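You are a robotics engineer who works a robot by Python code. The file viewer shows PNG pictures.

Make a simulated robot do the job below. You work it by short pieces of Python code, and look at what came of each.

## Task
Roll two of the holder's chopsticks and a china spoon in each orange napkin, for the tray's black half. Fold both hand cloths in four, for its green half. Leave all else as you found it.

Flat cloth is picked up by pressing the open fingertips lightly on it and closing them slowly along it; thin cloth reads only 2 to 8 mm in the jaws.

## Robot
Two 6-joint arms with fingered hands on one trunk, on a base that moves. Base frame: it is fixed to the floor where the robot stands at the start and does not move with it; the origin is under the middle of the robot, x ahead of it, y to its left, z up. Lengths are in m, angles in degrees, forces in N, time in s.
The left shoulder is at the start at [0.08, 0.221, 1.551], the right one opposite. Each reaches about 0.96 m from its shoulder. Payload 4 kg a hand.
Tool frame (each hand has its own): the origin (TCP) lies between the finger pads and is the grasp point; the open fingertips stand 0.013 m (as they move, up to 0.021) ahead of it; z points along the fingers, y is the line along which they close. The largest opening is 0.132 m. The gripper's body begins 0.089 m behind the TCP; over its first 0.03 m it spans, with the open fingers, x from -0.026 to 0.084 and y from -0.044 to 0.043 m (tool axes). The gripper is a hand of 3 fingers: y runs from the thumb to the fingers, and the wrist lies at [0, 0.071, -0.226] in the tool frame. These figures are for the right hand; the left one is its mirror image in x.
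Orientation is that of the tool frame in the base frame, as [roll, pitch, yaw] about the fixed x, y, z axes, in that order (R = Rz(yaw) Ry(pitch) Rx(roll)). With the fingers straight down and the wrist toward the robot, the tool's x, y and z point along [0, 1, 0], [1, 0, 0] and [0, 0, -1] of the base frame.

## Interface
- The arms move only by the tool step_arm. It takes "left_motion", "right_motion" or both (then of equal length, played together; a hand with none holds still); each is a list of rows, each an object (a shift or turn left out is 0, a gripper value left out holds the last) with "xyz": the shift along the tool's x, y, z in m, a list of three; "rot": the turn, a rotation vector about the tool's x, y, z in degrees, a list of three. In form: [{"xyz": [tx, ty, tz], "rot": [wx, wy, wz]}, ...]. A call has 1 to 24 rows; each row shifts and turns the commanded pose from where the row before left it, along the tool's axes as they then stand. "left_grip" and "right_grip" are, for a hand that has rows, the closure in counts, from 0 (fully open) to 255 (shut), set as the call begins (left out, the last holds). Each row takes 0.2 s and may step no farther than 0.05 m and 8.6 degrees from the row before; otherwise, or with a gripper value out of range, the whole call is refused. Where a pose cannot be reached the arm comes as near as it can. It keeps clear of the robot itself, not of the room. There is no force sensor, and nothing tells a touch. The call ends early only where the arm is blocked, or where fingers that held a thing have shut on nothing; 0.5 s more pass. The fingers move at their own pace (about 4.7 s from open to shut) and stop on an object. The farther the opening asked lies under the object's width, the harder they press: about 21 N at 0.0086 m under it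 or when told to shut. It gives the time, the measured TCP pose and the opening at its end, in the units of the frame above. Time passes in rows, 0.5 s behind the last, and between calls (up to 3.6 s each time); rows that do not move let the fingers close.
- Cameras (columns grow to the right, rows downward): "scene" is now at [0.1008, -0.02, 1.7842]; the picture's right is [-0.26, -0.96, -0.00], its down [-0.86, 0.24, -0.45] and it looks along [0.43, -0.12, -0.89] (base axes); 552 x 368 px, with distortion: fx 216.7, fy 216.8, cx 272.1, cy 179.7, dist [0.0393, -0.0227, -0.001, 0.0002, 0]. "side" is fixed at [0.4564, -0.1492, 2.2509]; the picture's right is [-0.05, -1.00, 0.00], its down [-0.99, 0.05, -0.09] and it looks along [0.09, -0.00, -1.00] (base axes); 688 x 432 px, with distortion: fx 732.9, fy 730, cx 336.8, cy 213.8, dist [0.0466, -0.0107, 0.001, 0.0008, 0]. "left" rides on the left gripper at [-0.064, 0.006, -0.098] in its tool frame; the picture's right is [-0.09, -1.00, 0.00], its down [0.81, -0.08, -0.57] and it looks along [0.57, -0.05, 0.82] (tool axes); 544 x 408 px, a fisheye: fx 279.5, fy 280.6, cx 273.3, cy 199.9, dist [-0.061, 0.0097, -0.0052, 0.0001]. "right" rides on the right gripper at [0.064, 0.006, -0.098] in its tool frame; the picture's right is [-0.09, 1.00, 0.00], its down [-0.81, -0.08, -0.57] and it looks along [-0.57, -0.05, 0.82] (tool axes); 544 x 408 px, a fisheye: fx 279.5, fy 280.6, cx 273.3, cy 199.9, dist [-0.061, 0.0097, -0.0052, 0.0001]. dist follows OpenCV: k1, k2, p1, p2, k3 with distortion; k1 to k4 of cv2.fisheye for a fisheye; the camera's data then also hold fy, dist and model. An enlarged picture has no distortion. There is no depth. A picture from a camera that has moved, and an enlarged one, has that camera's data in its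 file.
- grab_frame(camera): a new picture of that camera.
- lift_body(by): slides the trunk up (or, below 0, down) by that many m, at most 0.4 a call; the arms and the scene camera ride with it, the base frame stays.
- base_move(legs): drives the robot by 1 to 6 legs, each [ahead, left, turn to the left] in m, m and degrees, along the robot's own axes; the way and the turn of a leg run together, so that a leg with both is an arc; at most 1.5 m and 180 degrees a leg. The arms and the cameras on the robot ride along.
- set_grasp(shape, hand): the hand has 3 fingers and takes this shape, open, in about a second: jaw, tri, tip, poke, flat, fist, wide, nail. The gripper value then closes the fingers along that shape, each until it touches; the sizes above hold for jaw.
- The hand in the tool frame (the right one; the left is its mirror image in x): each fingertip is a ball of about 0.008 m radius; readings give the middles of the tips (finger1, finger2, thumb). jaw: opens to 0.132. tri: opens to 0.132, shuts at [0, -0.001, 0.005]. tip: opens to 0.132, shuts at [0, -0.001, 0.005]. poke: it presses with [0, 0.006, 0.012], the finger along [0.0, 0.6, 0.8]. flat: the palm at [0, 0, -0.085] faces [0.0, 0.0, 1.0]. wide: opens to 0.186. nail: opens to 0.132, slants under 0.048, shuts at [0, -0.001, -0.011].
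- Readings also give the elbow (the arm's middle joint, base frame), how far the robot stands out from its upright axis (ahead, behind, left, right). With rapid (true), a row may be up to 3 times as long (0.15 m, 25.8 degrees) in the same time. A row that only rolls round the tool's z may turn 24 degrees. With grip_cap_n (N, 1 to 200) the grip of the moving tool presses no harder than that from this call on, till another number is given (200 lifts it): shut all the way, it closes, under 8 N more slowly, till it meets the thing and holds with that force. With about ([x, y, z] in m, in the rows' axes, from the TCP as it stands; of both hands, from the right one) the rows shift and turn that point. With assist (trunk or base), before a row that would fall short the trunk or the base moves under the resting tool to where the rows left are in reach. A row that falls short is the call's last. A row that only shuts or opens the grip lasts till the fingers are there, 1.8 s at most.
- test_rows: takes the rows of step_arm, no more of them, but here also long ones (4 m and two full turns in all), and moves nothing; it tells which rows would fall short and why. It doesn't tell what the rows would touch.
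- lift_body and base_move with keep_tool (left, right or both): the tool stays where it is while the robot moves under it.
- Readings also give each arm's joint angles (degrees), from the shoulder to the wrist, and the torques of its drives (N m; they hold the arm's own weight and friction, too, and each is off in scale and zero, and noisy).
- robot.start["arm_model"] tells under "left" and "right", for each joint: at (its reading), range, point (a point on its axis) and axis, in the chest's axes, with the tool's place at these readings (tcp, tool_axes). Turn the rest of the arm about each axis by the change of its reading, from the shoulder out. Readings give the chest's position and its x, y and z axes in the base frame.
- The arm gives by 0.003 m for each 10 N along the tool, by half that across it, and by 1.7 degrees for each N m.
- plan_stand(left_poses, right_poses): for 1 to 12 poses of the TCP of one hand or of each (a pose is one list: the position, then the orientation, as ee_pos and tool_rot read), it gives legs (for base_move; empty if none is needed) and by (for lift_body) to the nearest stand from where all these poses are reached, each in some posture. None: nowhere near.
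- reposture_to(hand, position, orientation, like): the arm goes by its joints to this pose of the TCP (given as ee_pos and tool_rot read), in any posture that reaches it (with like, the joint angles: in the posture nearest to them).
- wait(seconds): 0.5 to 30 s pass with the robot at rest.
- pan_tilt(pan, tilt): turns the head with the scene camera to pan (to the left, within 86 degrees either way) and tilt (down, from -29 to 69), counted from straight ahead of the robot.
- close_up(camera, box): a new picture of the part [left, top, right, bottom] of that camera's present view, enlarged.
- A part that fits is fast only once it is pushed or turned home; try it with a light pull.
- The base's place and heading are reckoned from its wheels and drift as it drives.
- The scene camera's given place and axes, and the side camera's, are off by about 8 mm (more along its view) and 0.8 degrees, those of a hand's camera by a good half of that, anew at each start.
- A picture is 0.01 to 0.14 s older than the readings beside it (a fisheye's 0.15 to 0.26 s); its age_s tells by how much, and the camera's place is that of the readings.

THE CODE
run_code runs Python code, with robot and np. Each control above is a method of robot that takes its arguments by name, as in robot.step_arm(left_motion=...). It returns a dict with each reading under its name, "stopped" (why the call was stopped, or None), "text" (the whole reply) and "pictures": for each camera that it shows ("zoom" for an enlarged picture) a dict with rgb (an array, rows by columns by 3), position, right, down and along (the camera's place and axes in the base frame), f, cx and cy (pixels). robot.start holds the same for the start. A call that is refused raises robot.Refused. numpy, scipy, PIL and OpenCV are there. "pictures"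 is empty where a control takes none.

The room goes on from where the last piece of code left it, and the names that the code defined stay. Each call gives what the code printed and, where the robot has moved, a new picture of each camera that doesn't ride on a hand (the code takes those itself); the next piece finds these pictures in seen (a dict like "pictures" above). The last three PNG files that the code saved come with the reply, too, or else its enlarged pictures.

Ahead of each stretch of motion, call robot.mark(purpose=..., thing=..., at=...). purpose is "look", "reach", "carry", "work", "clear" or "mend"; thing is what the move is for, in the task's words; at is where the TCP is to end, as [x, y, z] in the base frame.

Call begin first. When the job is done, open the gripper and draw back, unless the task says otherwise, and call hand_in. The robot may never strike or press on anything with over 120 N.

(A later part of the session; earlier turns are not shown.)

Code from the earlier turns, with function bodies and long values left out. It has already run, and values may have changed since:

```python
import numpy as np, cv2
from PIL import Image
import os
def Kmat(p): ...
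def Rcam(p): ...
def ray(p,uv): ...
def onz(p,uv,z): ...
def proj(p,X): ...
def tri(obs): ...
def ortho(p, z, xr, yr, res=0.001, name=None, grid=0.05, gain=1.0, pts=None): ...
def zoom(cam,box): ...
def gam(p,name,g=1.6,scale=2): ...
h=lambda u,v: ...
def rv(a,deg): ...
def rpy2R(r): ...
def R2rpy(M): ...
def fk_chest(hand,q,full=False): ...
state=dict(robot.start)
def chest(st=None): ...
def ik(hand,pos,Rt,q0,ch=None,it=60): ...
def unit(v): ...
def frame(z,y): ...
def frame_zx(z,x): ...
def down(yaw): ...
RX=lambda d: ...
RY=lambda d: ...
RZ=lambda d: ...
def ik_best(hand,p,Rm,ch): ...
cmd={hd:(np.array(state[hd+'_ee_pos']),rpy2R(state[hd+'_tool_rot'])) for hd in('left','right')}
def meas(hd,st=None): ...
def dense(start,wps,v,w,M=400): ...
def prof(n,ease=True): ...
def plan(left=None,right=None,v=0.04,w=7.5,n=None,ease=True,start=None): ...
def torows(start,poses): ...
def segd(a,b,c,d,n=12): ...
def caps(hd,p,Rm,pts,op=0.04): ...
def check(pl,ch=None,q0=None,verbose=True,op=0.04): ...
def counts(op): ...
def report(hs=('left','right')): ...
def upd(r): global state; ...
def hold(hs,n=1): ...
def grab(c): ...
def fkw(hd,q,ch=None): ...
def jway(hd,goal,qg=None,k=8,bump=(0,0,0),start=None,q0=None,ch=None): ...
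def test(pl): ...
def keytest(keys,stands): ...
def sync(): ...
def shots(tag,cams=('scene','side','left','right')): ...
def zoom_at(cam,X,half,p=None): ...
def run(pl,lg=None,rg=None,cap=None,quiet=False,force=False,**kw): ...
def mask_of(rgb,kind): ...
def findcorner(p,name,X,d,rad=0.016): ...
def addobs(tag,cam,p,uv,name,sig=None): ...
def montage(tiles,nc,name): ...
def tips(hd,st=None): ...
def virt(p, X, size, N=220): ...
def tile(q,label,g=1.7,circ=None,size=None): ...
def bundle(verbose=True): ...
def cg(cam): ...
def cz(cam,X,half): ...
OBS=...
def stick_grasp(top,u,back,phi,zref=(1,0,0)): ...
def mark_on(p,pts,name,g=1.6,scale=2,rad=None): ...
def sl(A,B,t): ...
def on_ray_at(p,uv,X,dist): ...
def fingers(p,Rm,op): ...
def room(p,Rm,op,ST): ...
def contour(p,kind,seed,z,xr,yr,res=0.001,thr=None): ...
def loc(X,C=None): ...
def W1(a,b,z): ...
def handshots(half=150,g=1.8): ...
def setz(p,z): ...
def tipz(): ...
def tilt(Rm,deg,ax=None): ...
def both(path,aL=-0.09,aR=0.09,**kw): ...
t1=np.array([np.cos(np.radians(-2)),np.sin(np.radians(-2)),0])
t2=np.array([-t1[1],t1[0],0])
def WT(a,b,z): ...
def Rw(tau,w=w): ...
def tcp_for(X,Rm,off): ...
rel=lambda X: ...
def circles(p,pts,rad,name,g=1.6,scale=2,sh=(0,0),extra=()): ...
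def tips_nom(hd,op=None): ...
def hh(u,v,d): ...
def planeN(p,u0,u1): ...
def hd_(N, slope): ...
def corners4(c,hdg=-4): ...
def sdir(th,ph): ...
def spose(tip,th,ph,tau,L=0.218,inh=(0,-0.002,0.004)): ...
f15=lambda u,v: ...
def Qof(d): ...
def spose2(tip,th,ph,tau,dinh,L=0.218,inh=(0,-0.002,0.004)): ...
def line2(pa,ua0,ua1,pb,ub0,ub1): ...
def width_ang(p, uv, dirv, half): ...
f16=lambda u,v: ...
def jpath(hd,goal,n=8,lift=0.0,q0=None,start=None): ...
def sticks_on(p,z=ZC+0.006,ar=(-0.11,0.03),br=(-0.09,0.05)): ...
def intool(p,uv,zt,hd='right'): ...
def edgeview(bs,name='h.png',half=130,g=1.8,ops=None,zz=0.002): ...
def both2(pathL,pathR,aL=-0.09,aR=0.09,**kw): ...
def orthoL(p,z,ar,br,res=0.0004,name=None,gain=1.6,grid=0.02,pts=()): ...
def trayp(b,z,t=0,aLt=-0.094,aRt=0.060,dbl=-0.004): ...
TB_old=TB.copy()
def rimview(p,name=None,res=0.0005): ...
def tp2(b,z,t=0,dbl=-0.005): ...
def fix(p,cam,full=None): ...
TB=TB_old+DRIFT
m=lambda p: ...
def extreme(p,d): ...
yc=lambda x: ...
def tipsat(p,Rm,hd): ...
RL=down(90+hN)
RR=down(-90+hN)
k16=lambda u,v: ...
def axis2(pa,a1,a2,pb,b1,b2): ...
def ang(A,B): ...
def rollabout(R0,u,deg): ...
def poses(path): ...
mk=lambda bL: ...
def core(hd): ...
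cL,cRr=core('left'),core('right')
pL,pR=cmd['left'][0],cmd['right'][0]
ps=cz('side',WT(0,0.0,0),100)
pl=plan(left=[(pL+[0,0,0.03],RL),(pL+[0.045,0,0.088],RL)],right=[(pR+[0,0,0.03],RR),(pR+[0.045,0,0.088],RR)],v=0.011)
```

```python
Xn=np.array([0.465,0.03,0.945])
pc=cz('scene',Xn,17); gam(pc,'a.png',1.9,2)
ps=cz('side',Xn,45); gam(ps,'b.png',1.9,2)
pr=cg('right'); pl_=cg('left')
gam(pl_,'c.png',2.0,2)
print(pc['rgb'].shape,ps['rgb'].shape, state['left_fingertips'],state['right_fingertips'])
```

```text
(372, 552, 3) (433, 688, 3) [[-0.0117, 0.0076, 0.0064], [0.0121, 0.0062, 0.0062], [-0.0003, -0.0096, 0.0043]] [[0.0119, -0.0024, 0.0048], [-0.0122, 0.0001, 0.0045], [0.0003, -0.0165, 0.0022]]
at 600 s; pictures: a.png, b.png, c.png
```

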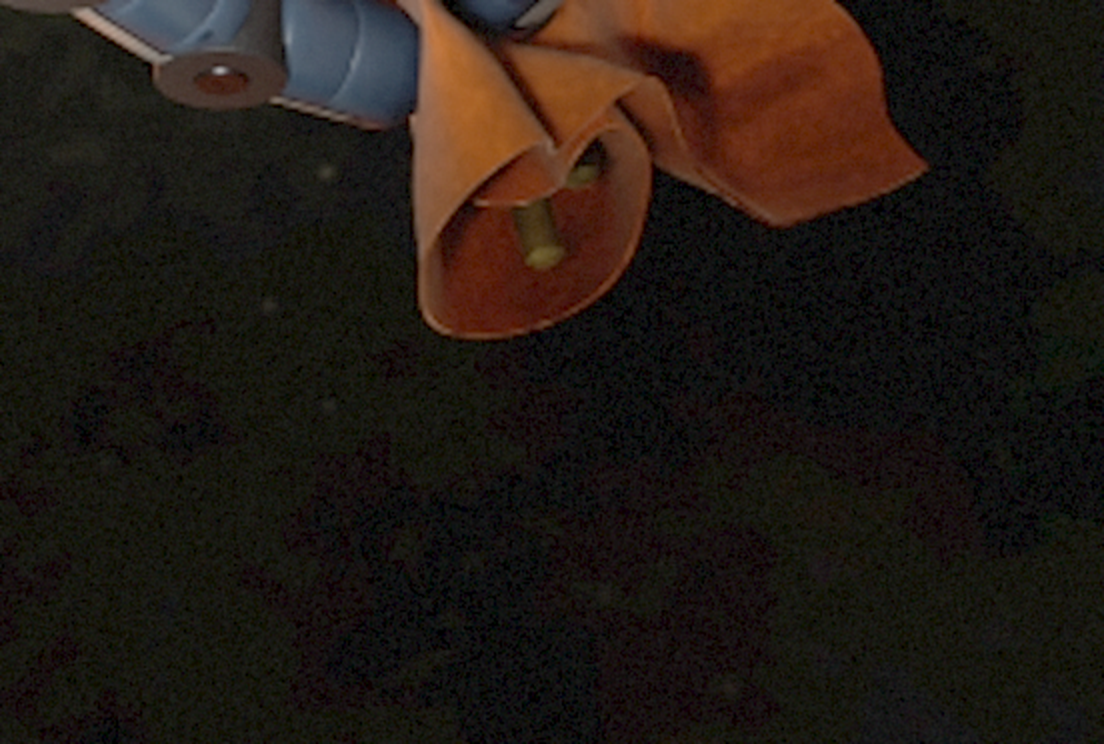

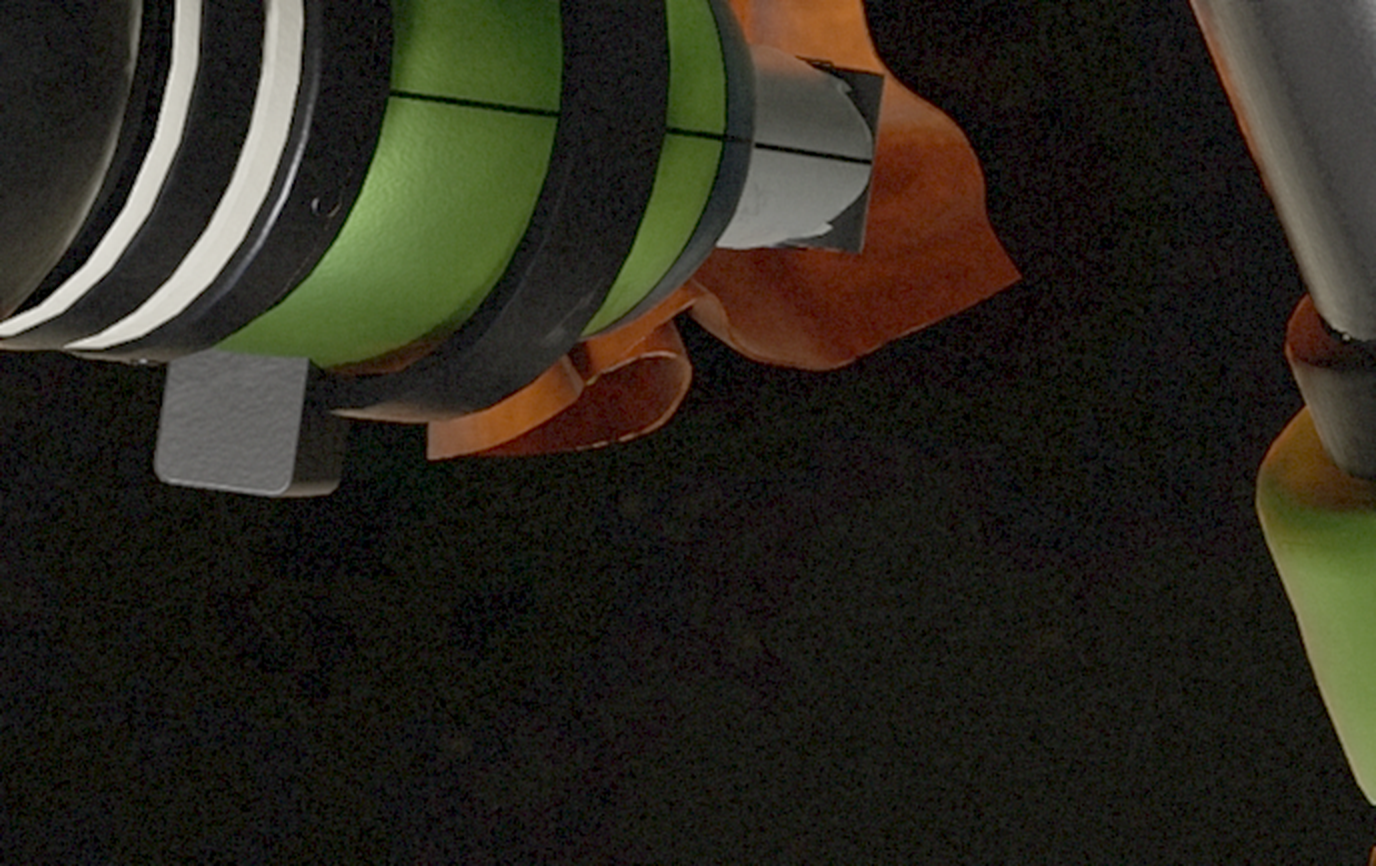

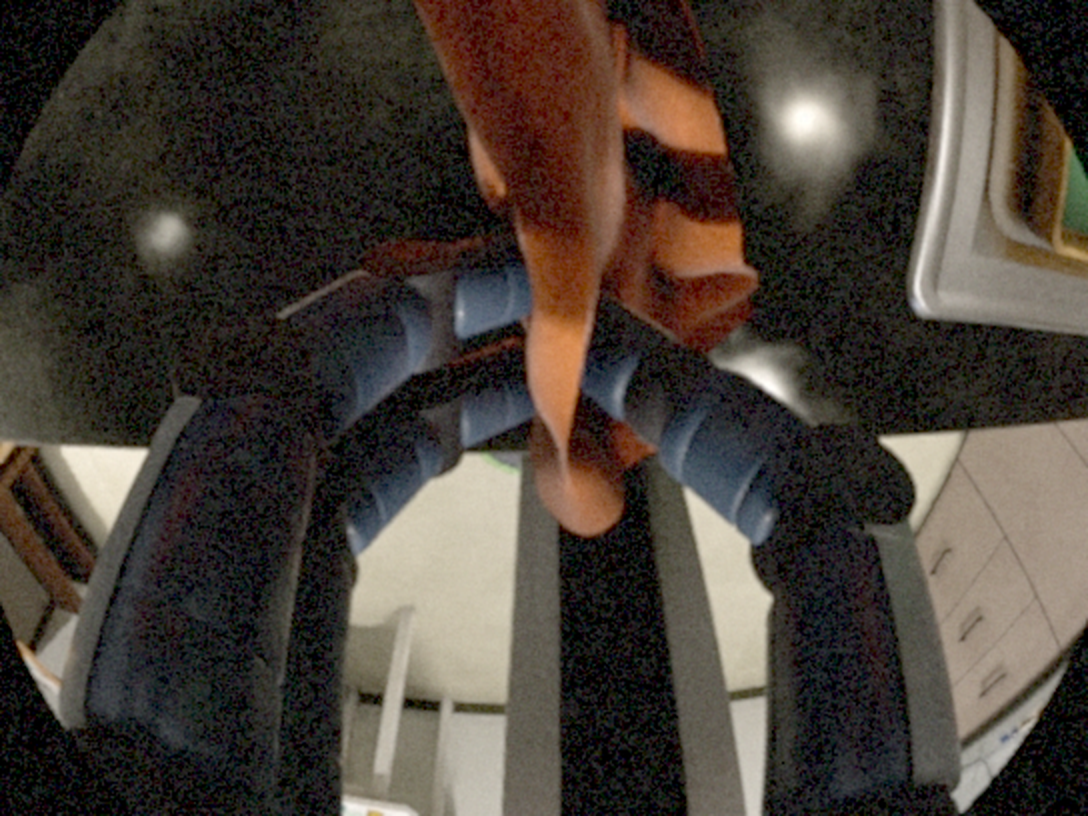

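```python
print(tri([(pc,h(928,167)),(ps,h(1022,279))]))
print(tri([(pc,h(780,225)),(ps,h(830,370))]))
print(tri([(pc,h(652,170)),(ps,h(692,375))]))
print(meas('left')[0],meas('right')[0])
```

```text
(array([ 0.48112613, -0.01463168,  0.91940477]), [0.0009, 0.0009])
(array([0.47137509, 0.00627712, 0.93400979]), [0.0005, 0.0005])
(array([0.47151653, 0.0196095 , 0.95782699]), [0.0009, 0.0009])
[0.5039 0.0428 0.9667] [0.6555 0.0309 0.967 ]
at 600 s; pictures: none, as the robot has not moved
```

```python
r=upd(robot.base_move(legs=[[-0.0175,-0.36,0]])); print(r['stopped'], state['robot x, y, heading']); sync(); report()
pc=cz('scene',WT(0,0.08,0),90); psd=cz('side',WT(0,0.08,0),140)
pr=cg('right'); pl_=cg('left')
Image.fromarray(np.hstack([rimview(pc),rimview(psd)])).save('a.png')
Image.fromarray(np.hstack([rimview(p) for p in(pr,pl_)])).save('b.png')
T=list(tips('left'))+list(tips('right'))
mark_on(psd,T,'c.png',g=1.6)
```

```text
None [0.0207, -0.3454, 0.5]
left at [ 0.4847 -0.3201  0.9669] err mm [0. 0. 0.] deg 0.00 open 0.0 q [ -18.    9.  109.   41. -106.  114.] tau [-0.83 10.17  9.28  0.59  0.18  0.24]
right at [ 0.6365 -0.3325  0.9668] err mm [0. 0. 0.] deg 0.00 open 0.0022 q [-17.  28.  81.  35. -88. 123.] tau [-1.65 26.67 12.06  0.66  0.28  0.  ]
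t 602.6 chest [0.0251, -0.3446, 1.4332] stopped None
at 603 s; pictures: scene, side, a.png, b.png, c.png
```

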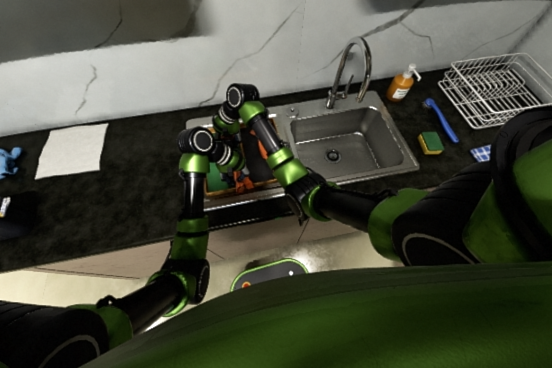

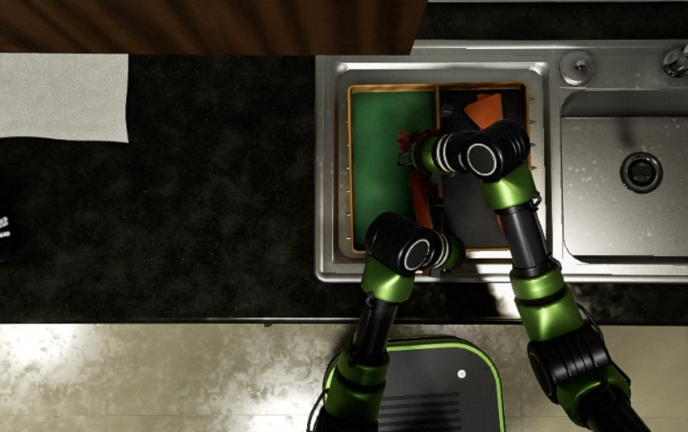

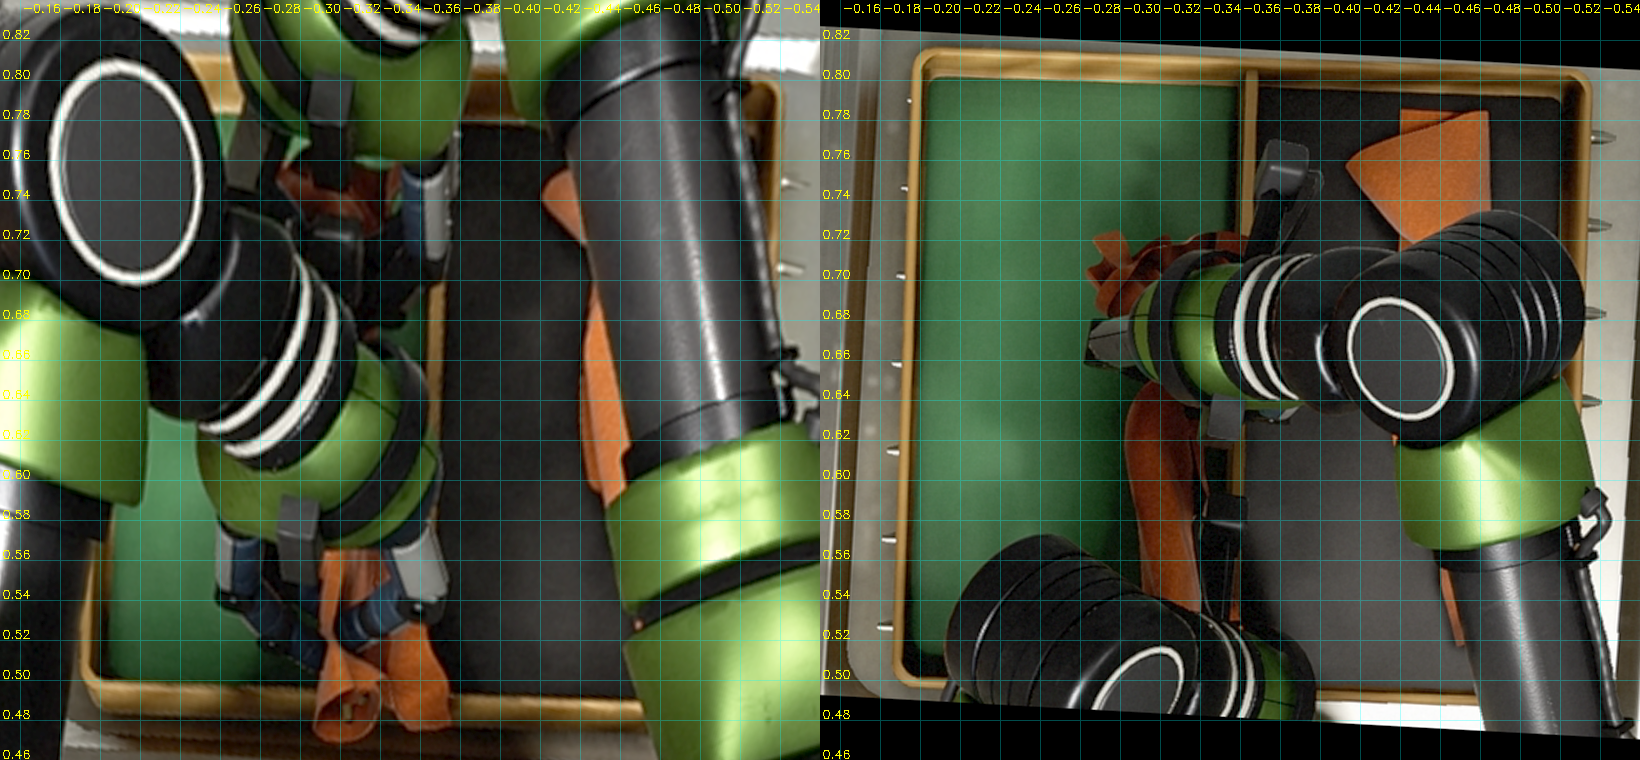

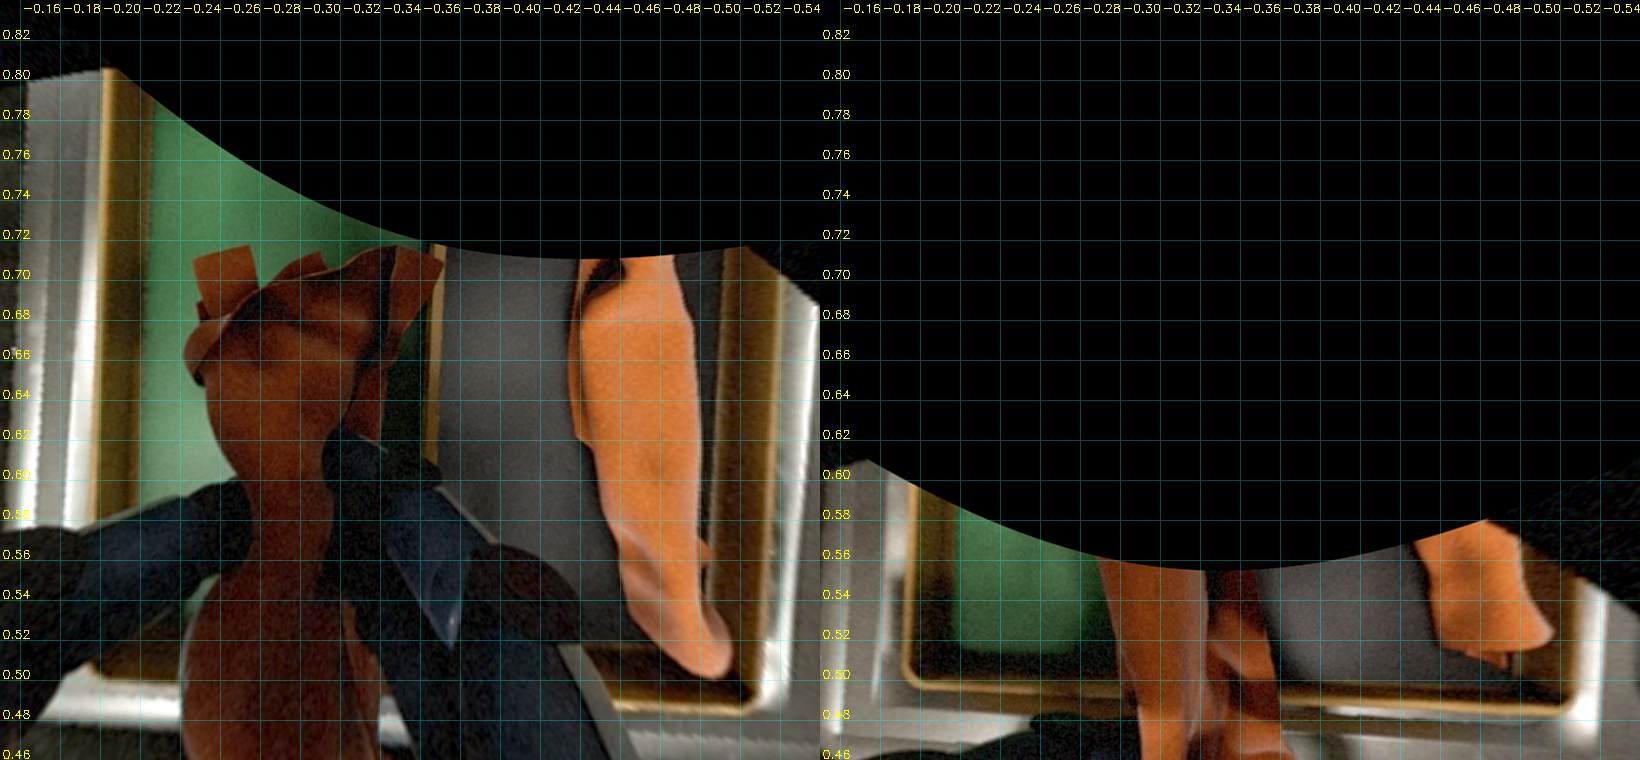

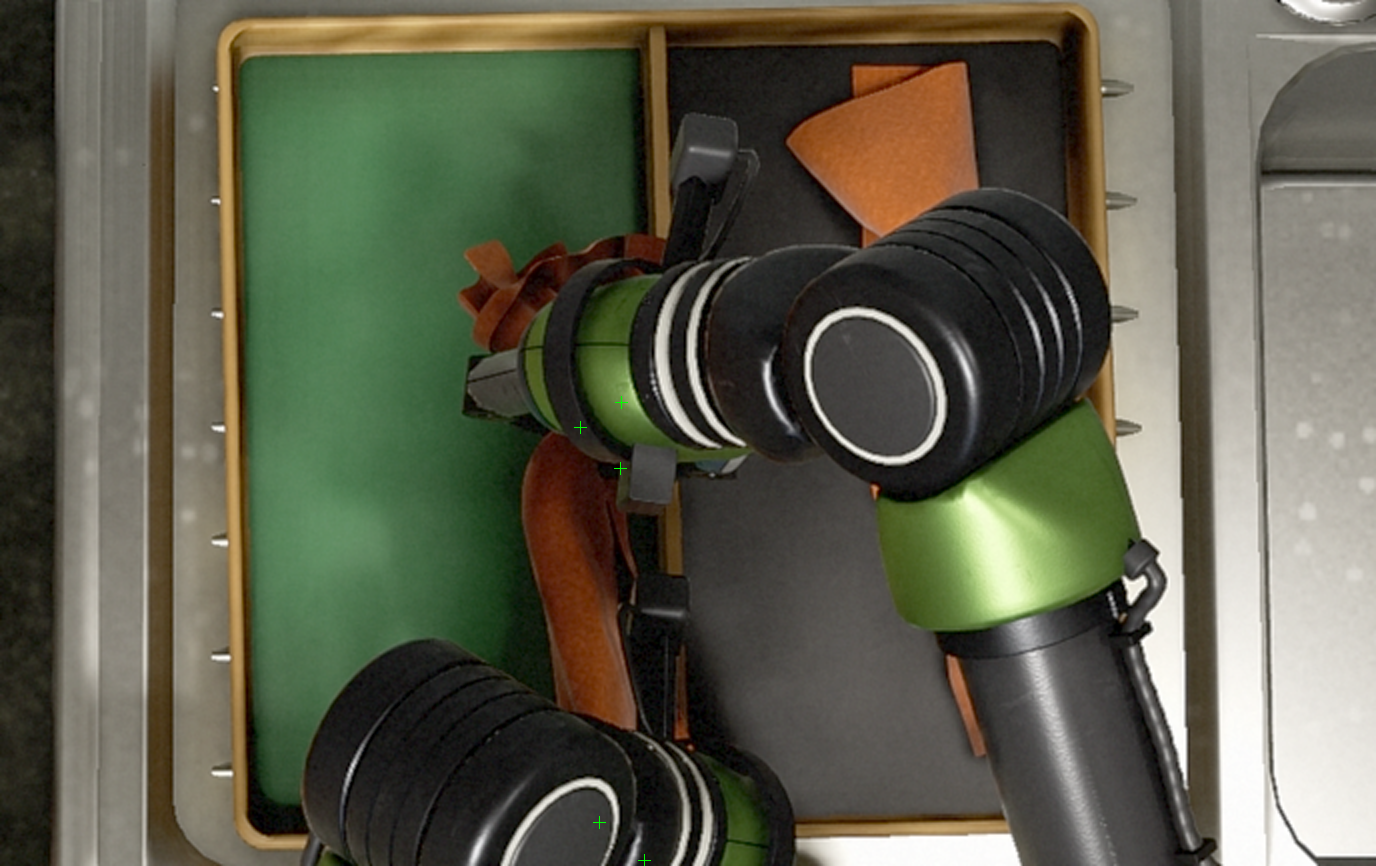

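```python
DRIFT=np.array([-0.003,-0.0145,0]); TB=TB_old+DRIFT
sync()
G0={hd:cmd[hd] for hd in('left','right')}
K0={'left':core('left'),'right':core('right')}
ax0=unit(K0['right']-K0['left']); mid0=(K0['left']+K0['right'])/2; print(K0,np.linalg.norm(K0['right']-K0['left']),np.degrees(np.arctan2(ax0[1],ax0[0])))
def rollpose(a,b,z,t,hdg):
    # middle of the two grips at tray (a,b), core height z, tilt t about the core, heading hdg
    Rm=rv([0,0,1],hdg-np.degrees(np.arctan2(ax0[1],ax0[0])))@rv(ax0,t)
    m=WT(a,b,z-0.867)
    return {hd:(m+Rm@(G0[hd][0]-mid0),Rm@G0[hd][1]) for hd in G0}
def rplan(P,**kw): return plan(left=[p['left'] for p in P],right=[p['right'] for p in P],**kw)
print((mid0-TB)@t1,(mid0-TB)@t2,mid0[2])
aM=-0.022
P1=[rollpose(aM-0.008,0.13,0.957,14,-1.5),rollpose(aM,0.128,0.932,22,-1.5)]
P2=[rollpose(aM,0.10,0.924,22,-1.5),rollpose(aM,0.068,0.914,20,-1),rollpose(aM,0.042,0.900,14,0),rollpose(aM,0.026,0.889,6,1.5),rollpose(aM,0.027,0.882,0,2)]
pl=rplan(P1+P2,v=0.02); check(pl,op=0.01)
print([ (p['left'][0].round(3),p['right'][0].round(3)) for p in P1+P2])
```

```text
{'left': array([ 0.48449454, -0.3214068 ,  0.96159292]), 'right': array([ 0.63822372, -0.32383257,  0.9634057 ])} 0.1537590114890842 -0.9040212497466473
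-0.08701858765915475 0.12391889701792046 0.9624993125257592
left 13 rows; ik err 0.0000 0.0 qmin [ -31.   11.   77.   19. -108.  111.] qmax [-19.  25. 106.  40. -85. 115.] end [-27.  21.  78.  37. -85. 111.] dq 7.0
   near: {}
right 13 rows; ik err 0.0000 0.0 qmin [-16.  29.  54.  37. -86.  98.] qmax [ -2.  36.  78.  61. -76. 122.] end [ -6.  36.  54.  39. -81. 101.] dq 8.0
   near: {}
   arm-arm 0.019 ('cam', 'palm', 2)
[(array([ 0.542, -0.317,  0.962]), array([ 0.694, -0.33 ,  0.959])), (array([ 0.55 , -0.32 ,  0.937]), array([ 0.702, -0.332,  0.933])), (array([ 0.549, -0.348,  0.929]), array([ 0.701, -0.36 ,  0.925])), (array([ 0.548, -0.38 ,  0.919]), array([ 0.7  , -0.391,  0.915])), (array([ 0.547, -0.407,  0.905]), array([ 0.699, -0.416,  0.902])), (array([ 0.546, -0.424,  0.894]), array([ 0.698, -0.43 ,  0.892])), (array([ 0.546, -0.423,  0.886]), array([ 0.699, -0.428,  0.886]))]
at 603 s; pictures: none, as the robot has not moved
```

```python
pl=rplan(P1,v=0.02); run(pl)
handshots(204); gam(cz('scene',WT(-0.08,0.1,0.03),35),'c.png',1.7); mark_on(cz('side',WT(0,0.08,0),130),[],'b.png',g=1.7)
```

```text
left at [ 0.5497 -0.319   0.9367] err mm [-0.1  0.6  0.2] deg 0.29 open 0.0 q [ -26.   21.   88.   19. -107.  112.] tau [-1.420e+00  1.316e+01  8.400e+00  1.900e-01  1.000e-02  2.400e-01]
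right at [ 0.7018 -0.3312  0.9327] err mm [ 0.3  0.9 -0.1] deg 0.13 open 0.0019 q [ -8.  35.  57.  60. -76. 104.] tau [-1.400e+00  2.937e+01  1.220e+01  1.050e+00  1.100e-01 -2.000e-02]
t 604.4 chest [0.0258, -0.3439, 1.4332] stopped None
at 604 s; pictures: scene, side, h.png, c.png, b.png
```

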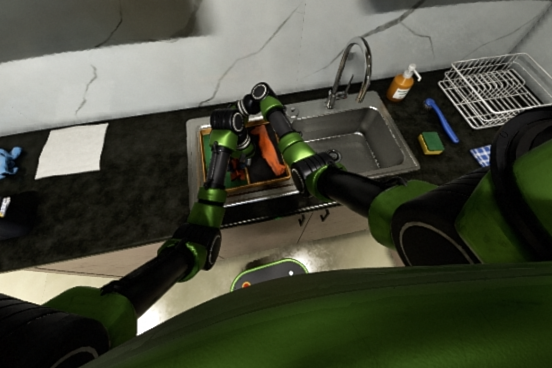

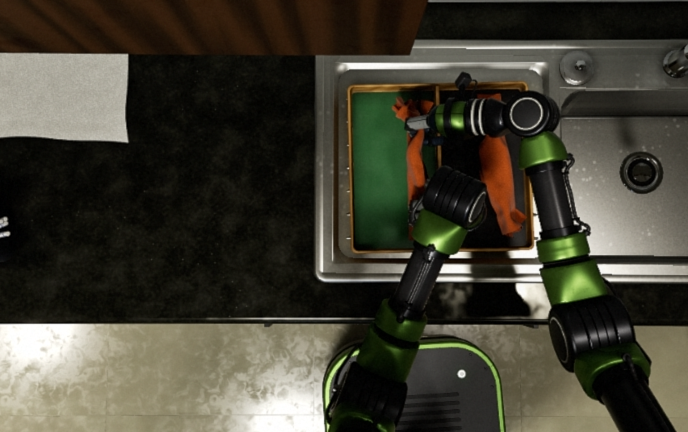

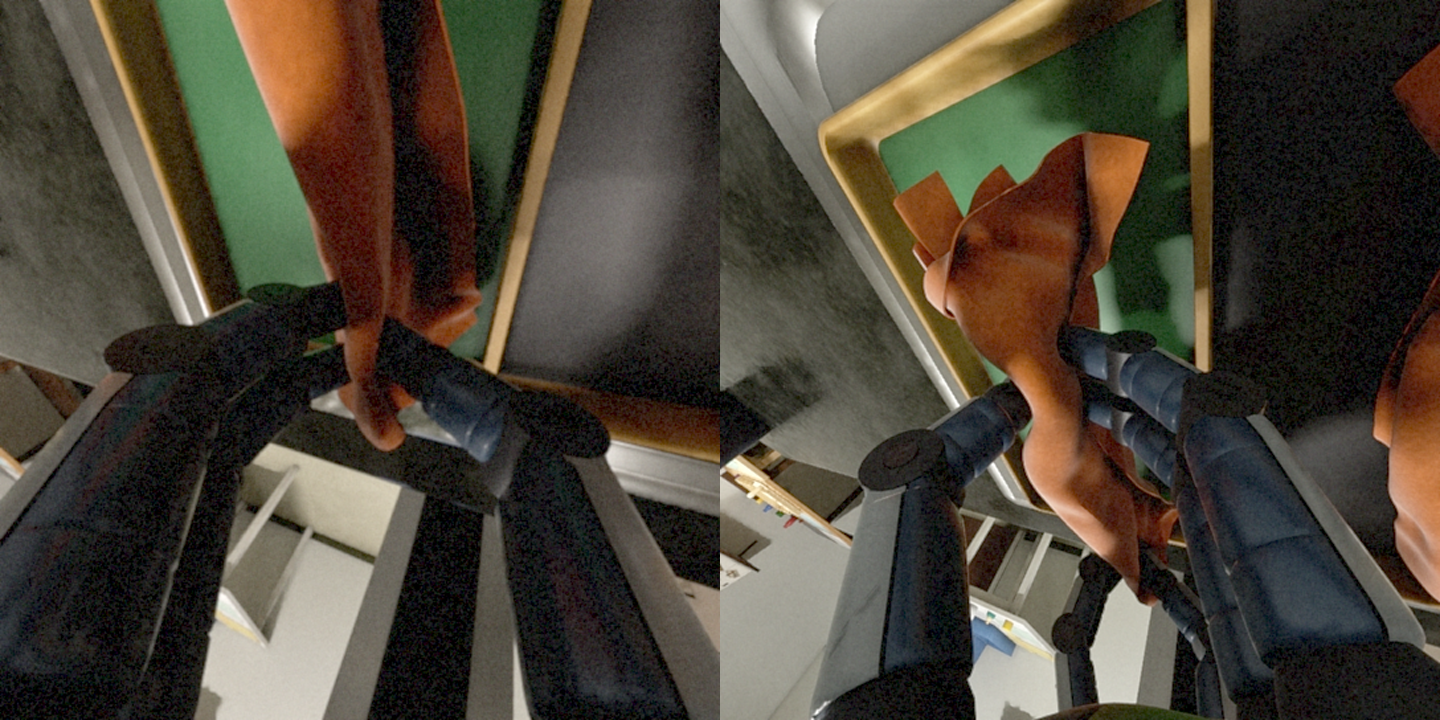

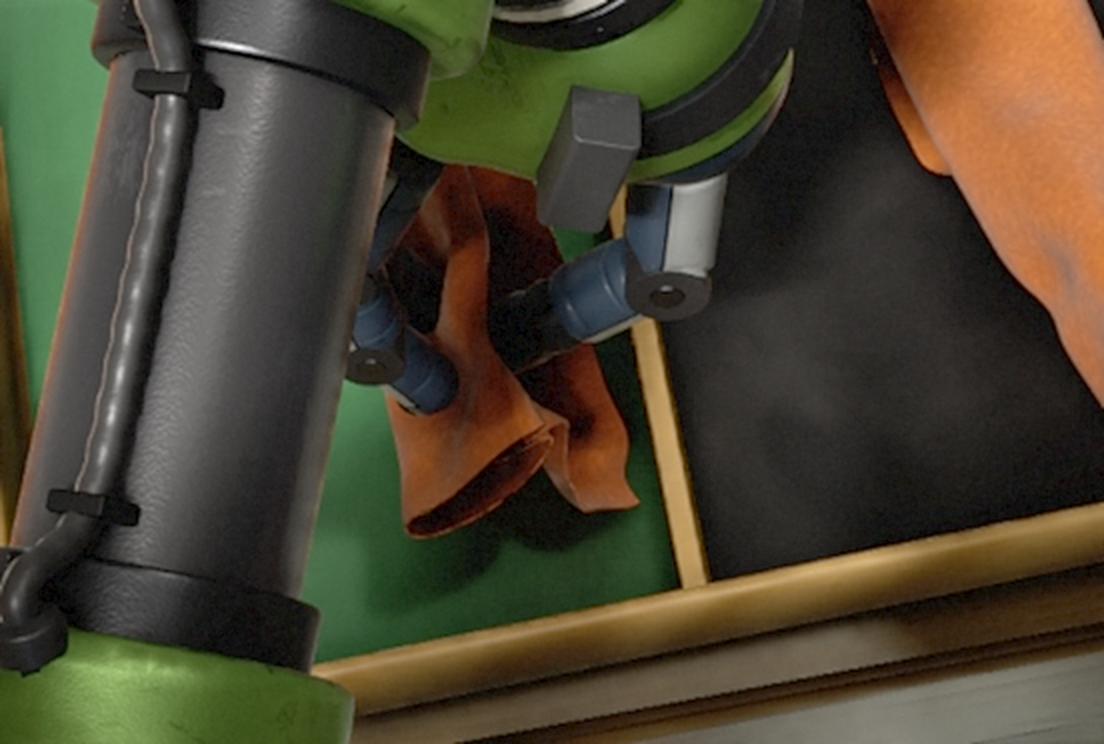

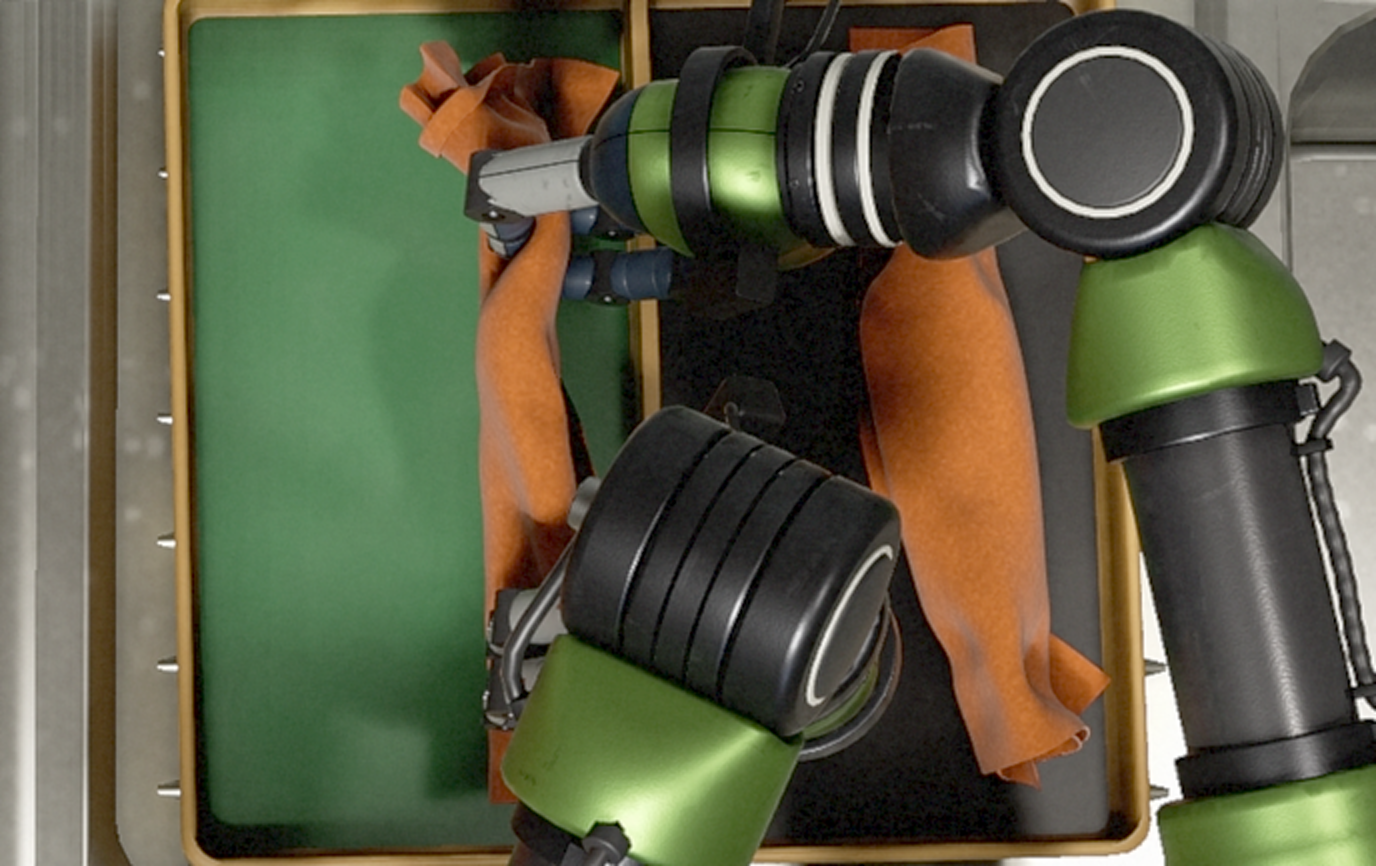

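```python
P2=[rollpose(aM,0.10,0.924,22,-1.5),rollpose(aM,0.068,0.913,22,-1),rollpose(aM,0.042,0.899,17,0)]
pl=rplan(P2,v=0.011); check(pl,op=0.01); run(pl)
handshots(204); gam(cz('scene',WT(-0.09,0.05,0.02),30),'c.png',1.7); mark_on(cz('side',WT(0,0.04,0),130),[],'b.png',g=1.7)
```

```text
left 11 rows; ik err 0.0000 0.0 qmin [ -32.   22.   75.   18. -106.  112.] qmax [-26.  26.  86.  22. -94. 116.] end [-32.  26.  75.  22. -94. 116.] dq 2.0
   near: {}
right 11 rows; ik err 0.0000 0.0 qmin [ -7.  34.  53.  57. -81.  96.] qmax [ -1.  35.  55.  62. -76. 102.] end [ -1.  35.  53.  57. -81.  96.] dq 2.0
   near: {}
   arm-arm 0.02 ('cam', 'palm', 4)
left at [ 0.547  -0.4062  0.9038] err mm [0.2 0.9 0.2] deg 0.23 open 0.0 q [-32.  25.  77.  22. -94. 116.] tau [-0.89 15.58  8.58  0.53  0.03  0.08]
right at [ 0.6988 -0.4158  0.9007] err mm [0.  0.3 0.1] deg 0.25 open 0.0019 q [ -1.  34.  54.  57. -82.  97.] tau [-1.030e+00  3.050e+01  1.152e+01  1.070e+00 -5.000e-02 -1.000e-02]
t 608.0 chest [0.0258, -0.3445, 1.4332] stopped None
at 609 s; pictures: scene, side, h.png, c.png, b.png
```

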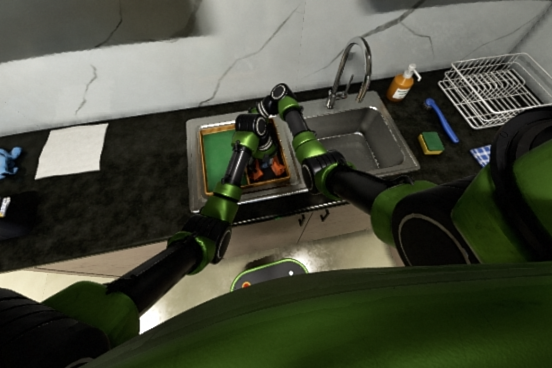

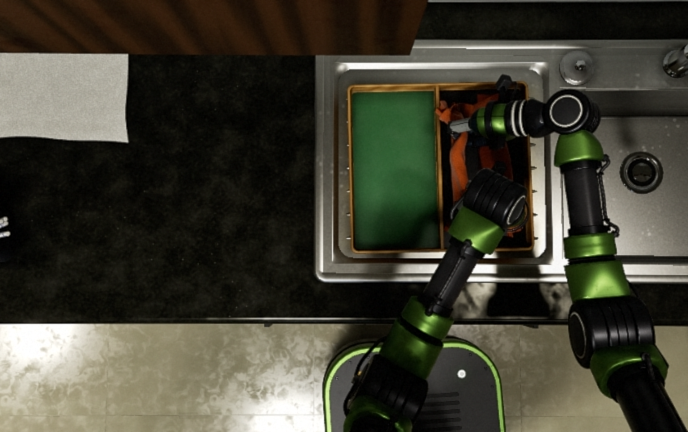

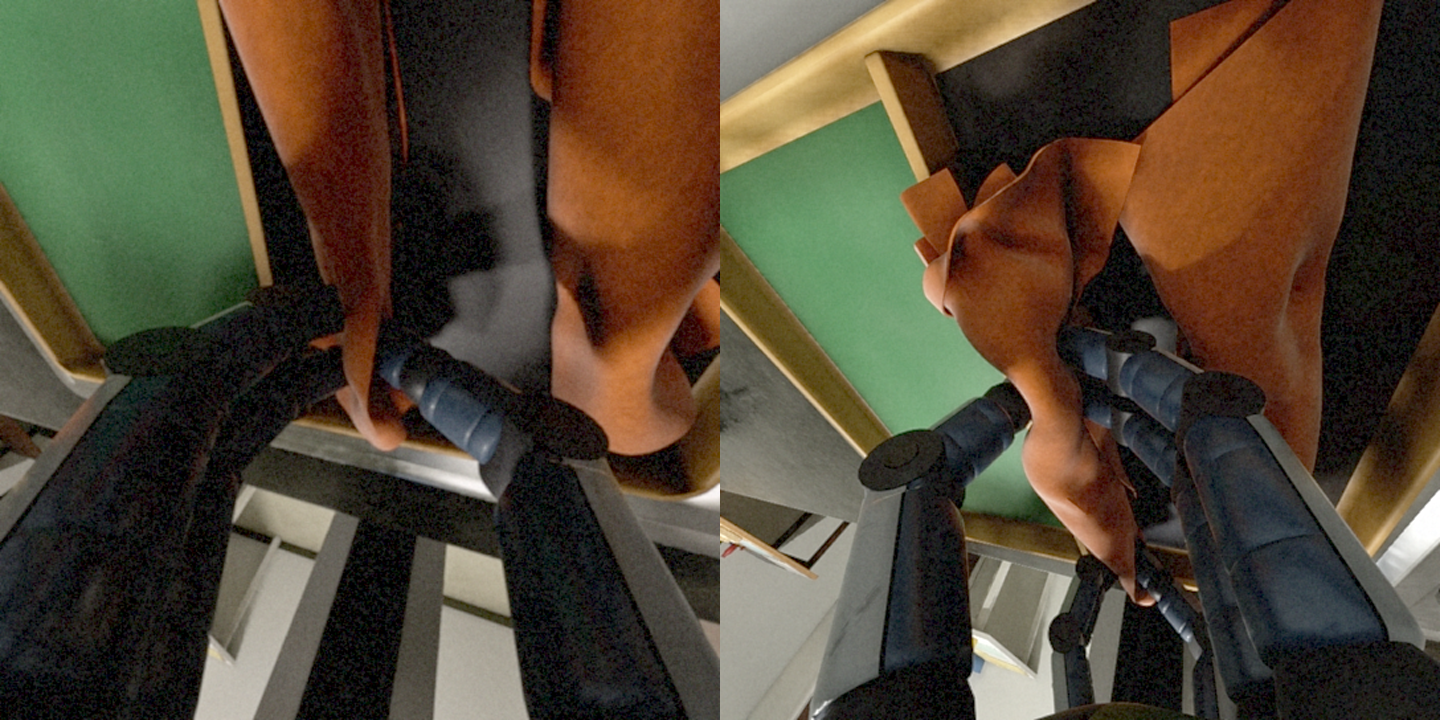

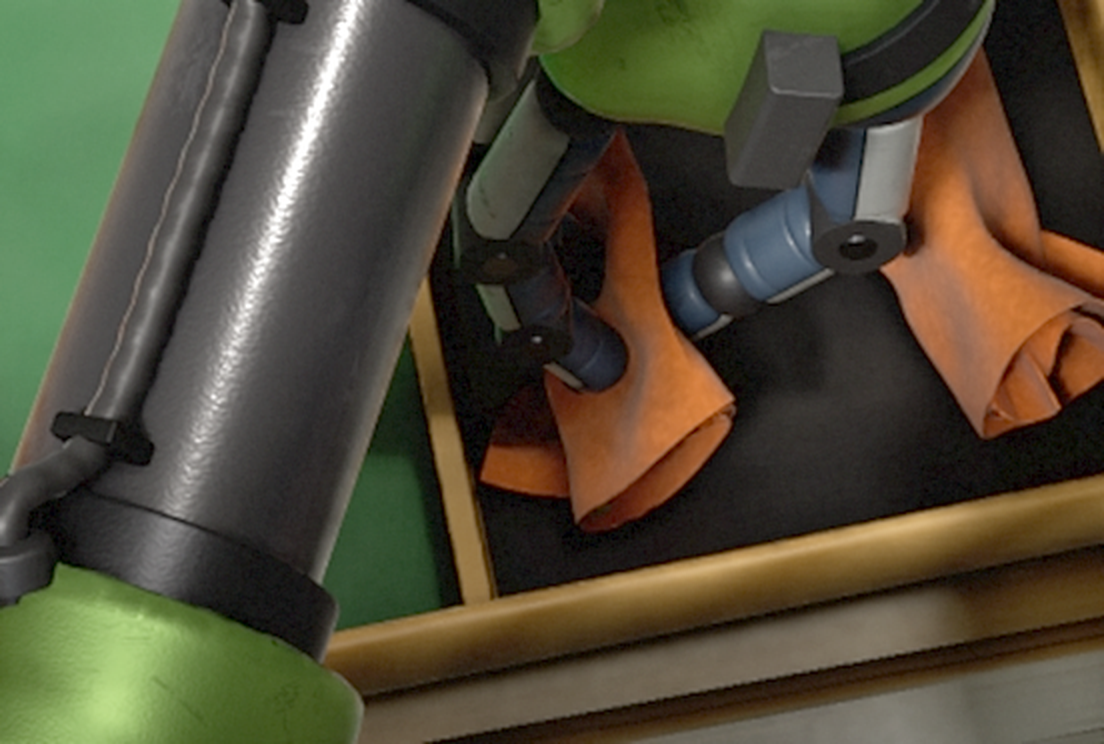

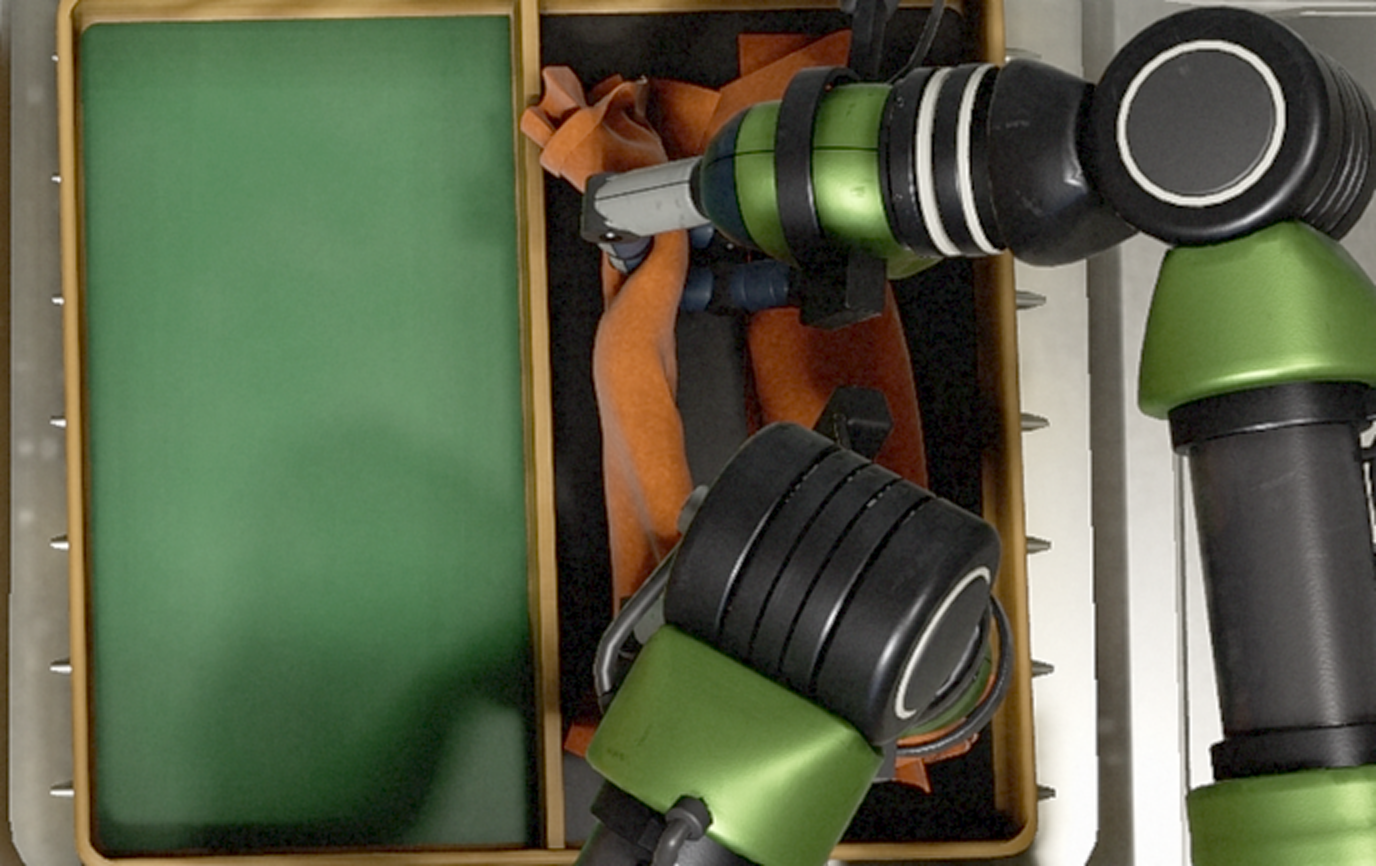

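```python
P3=[rollpose(aM,0.032,0.890,11,0),rollpose(aM,0.027,0.882,4,0.3)]
pl=rplan(P3,v=0.008); run(pl)
handshots(204); os.replace('h.png','a.png')
robot.mark(purpose='clear',thing='second roll in the black half',at=WT(0.055,0.03,0.08).round(3).tolist())
p=rollpose(aM,0.029,0.885,2,0.3)
pl=plan(left=[p['left']],right=[(p['right'][0]+[0,0.006,0],p['right'][1])],n=6,ease=False)
for hd in pl: pl[hd]+=[pl[hd][-1]]*1
run(pl,lg=counts(0.042),rg=counts(0.048))
handshots(204); mark_on(cz('side',WT(0,0.02,0),130),[],'b.png',g=1.7)
```

```text
left at [ 0.5467 -0.4208  0.8905] err mm [0.4 0.4 4. ] deg 0.54 open 0.0 q [-28.  21.  79.  34. -88. 111.] tau [-4.900e-01  1.094e+01  7.260e+00  3.000e-01  4.200e-01 -1.000e-02]
right at [ 0.6984 -0.4293  0.8861] err mm [0.1 1.  0.4] deg 0.22 open 0.0019 q [ -5.  34.  56.  43. -81. 101.] tau [-1.370e+00  3.023e+01  1.139e+01  5.900e-01 -4.000e-02  1.000e-02]
t 610.6 chest [0.0246, -0.344, 1.4333] stopped None
left at [ 0.5463 -0.4179  0.8903] err mm [-0.   1.1  0.9] deg 0.33 open 0.0422 q [-28.  21.  80.  36. -88. 111.] tau [-7.900e-01  1.436e+01  9.050e+00  5.000e-01  3.300e-01  1.000e-02]
right at [ 0.6991 -0.421   0.8887] err mm [ 0.7  1.2 -0.3] deg 0.11 open 0.0474 q [ -6.  34.  56.  41. -80. 103.] tau [-1.600e+00  2.832e+01  1.102e+01  7.900e-01 -2.100e-01 -2.000e-02]
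t 613.2 chest [0.0256, -0.3442, 1.4332] stopped None
at 613 s; pictures: scene, side, a.png, h.png, b.png
```

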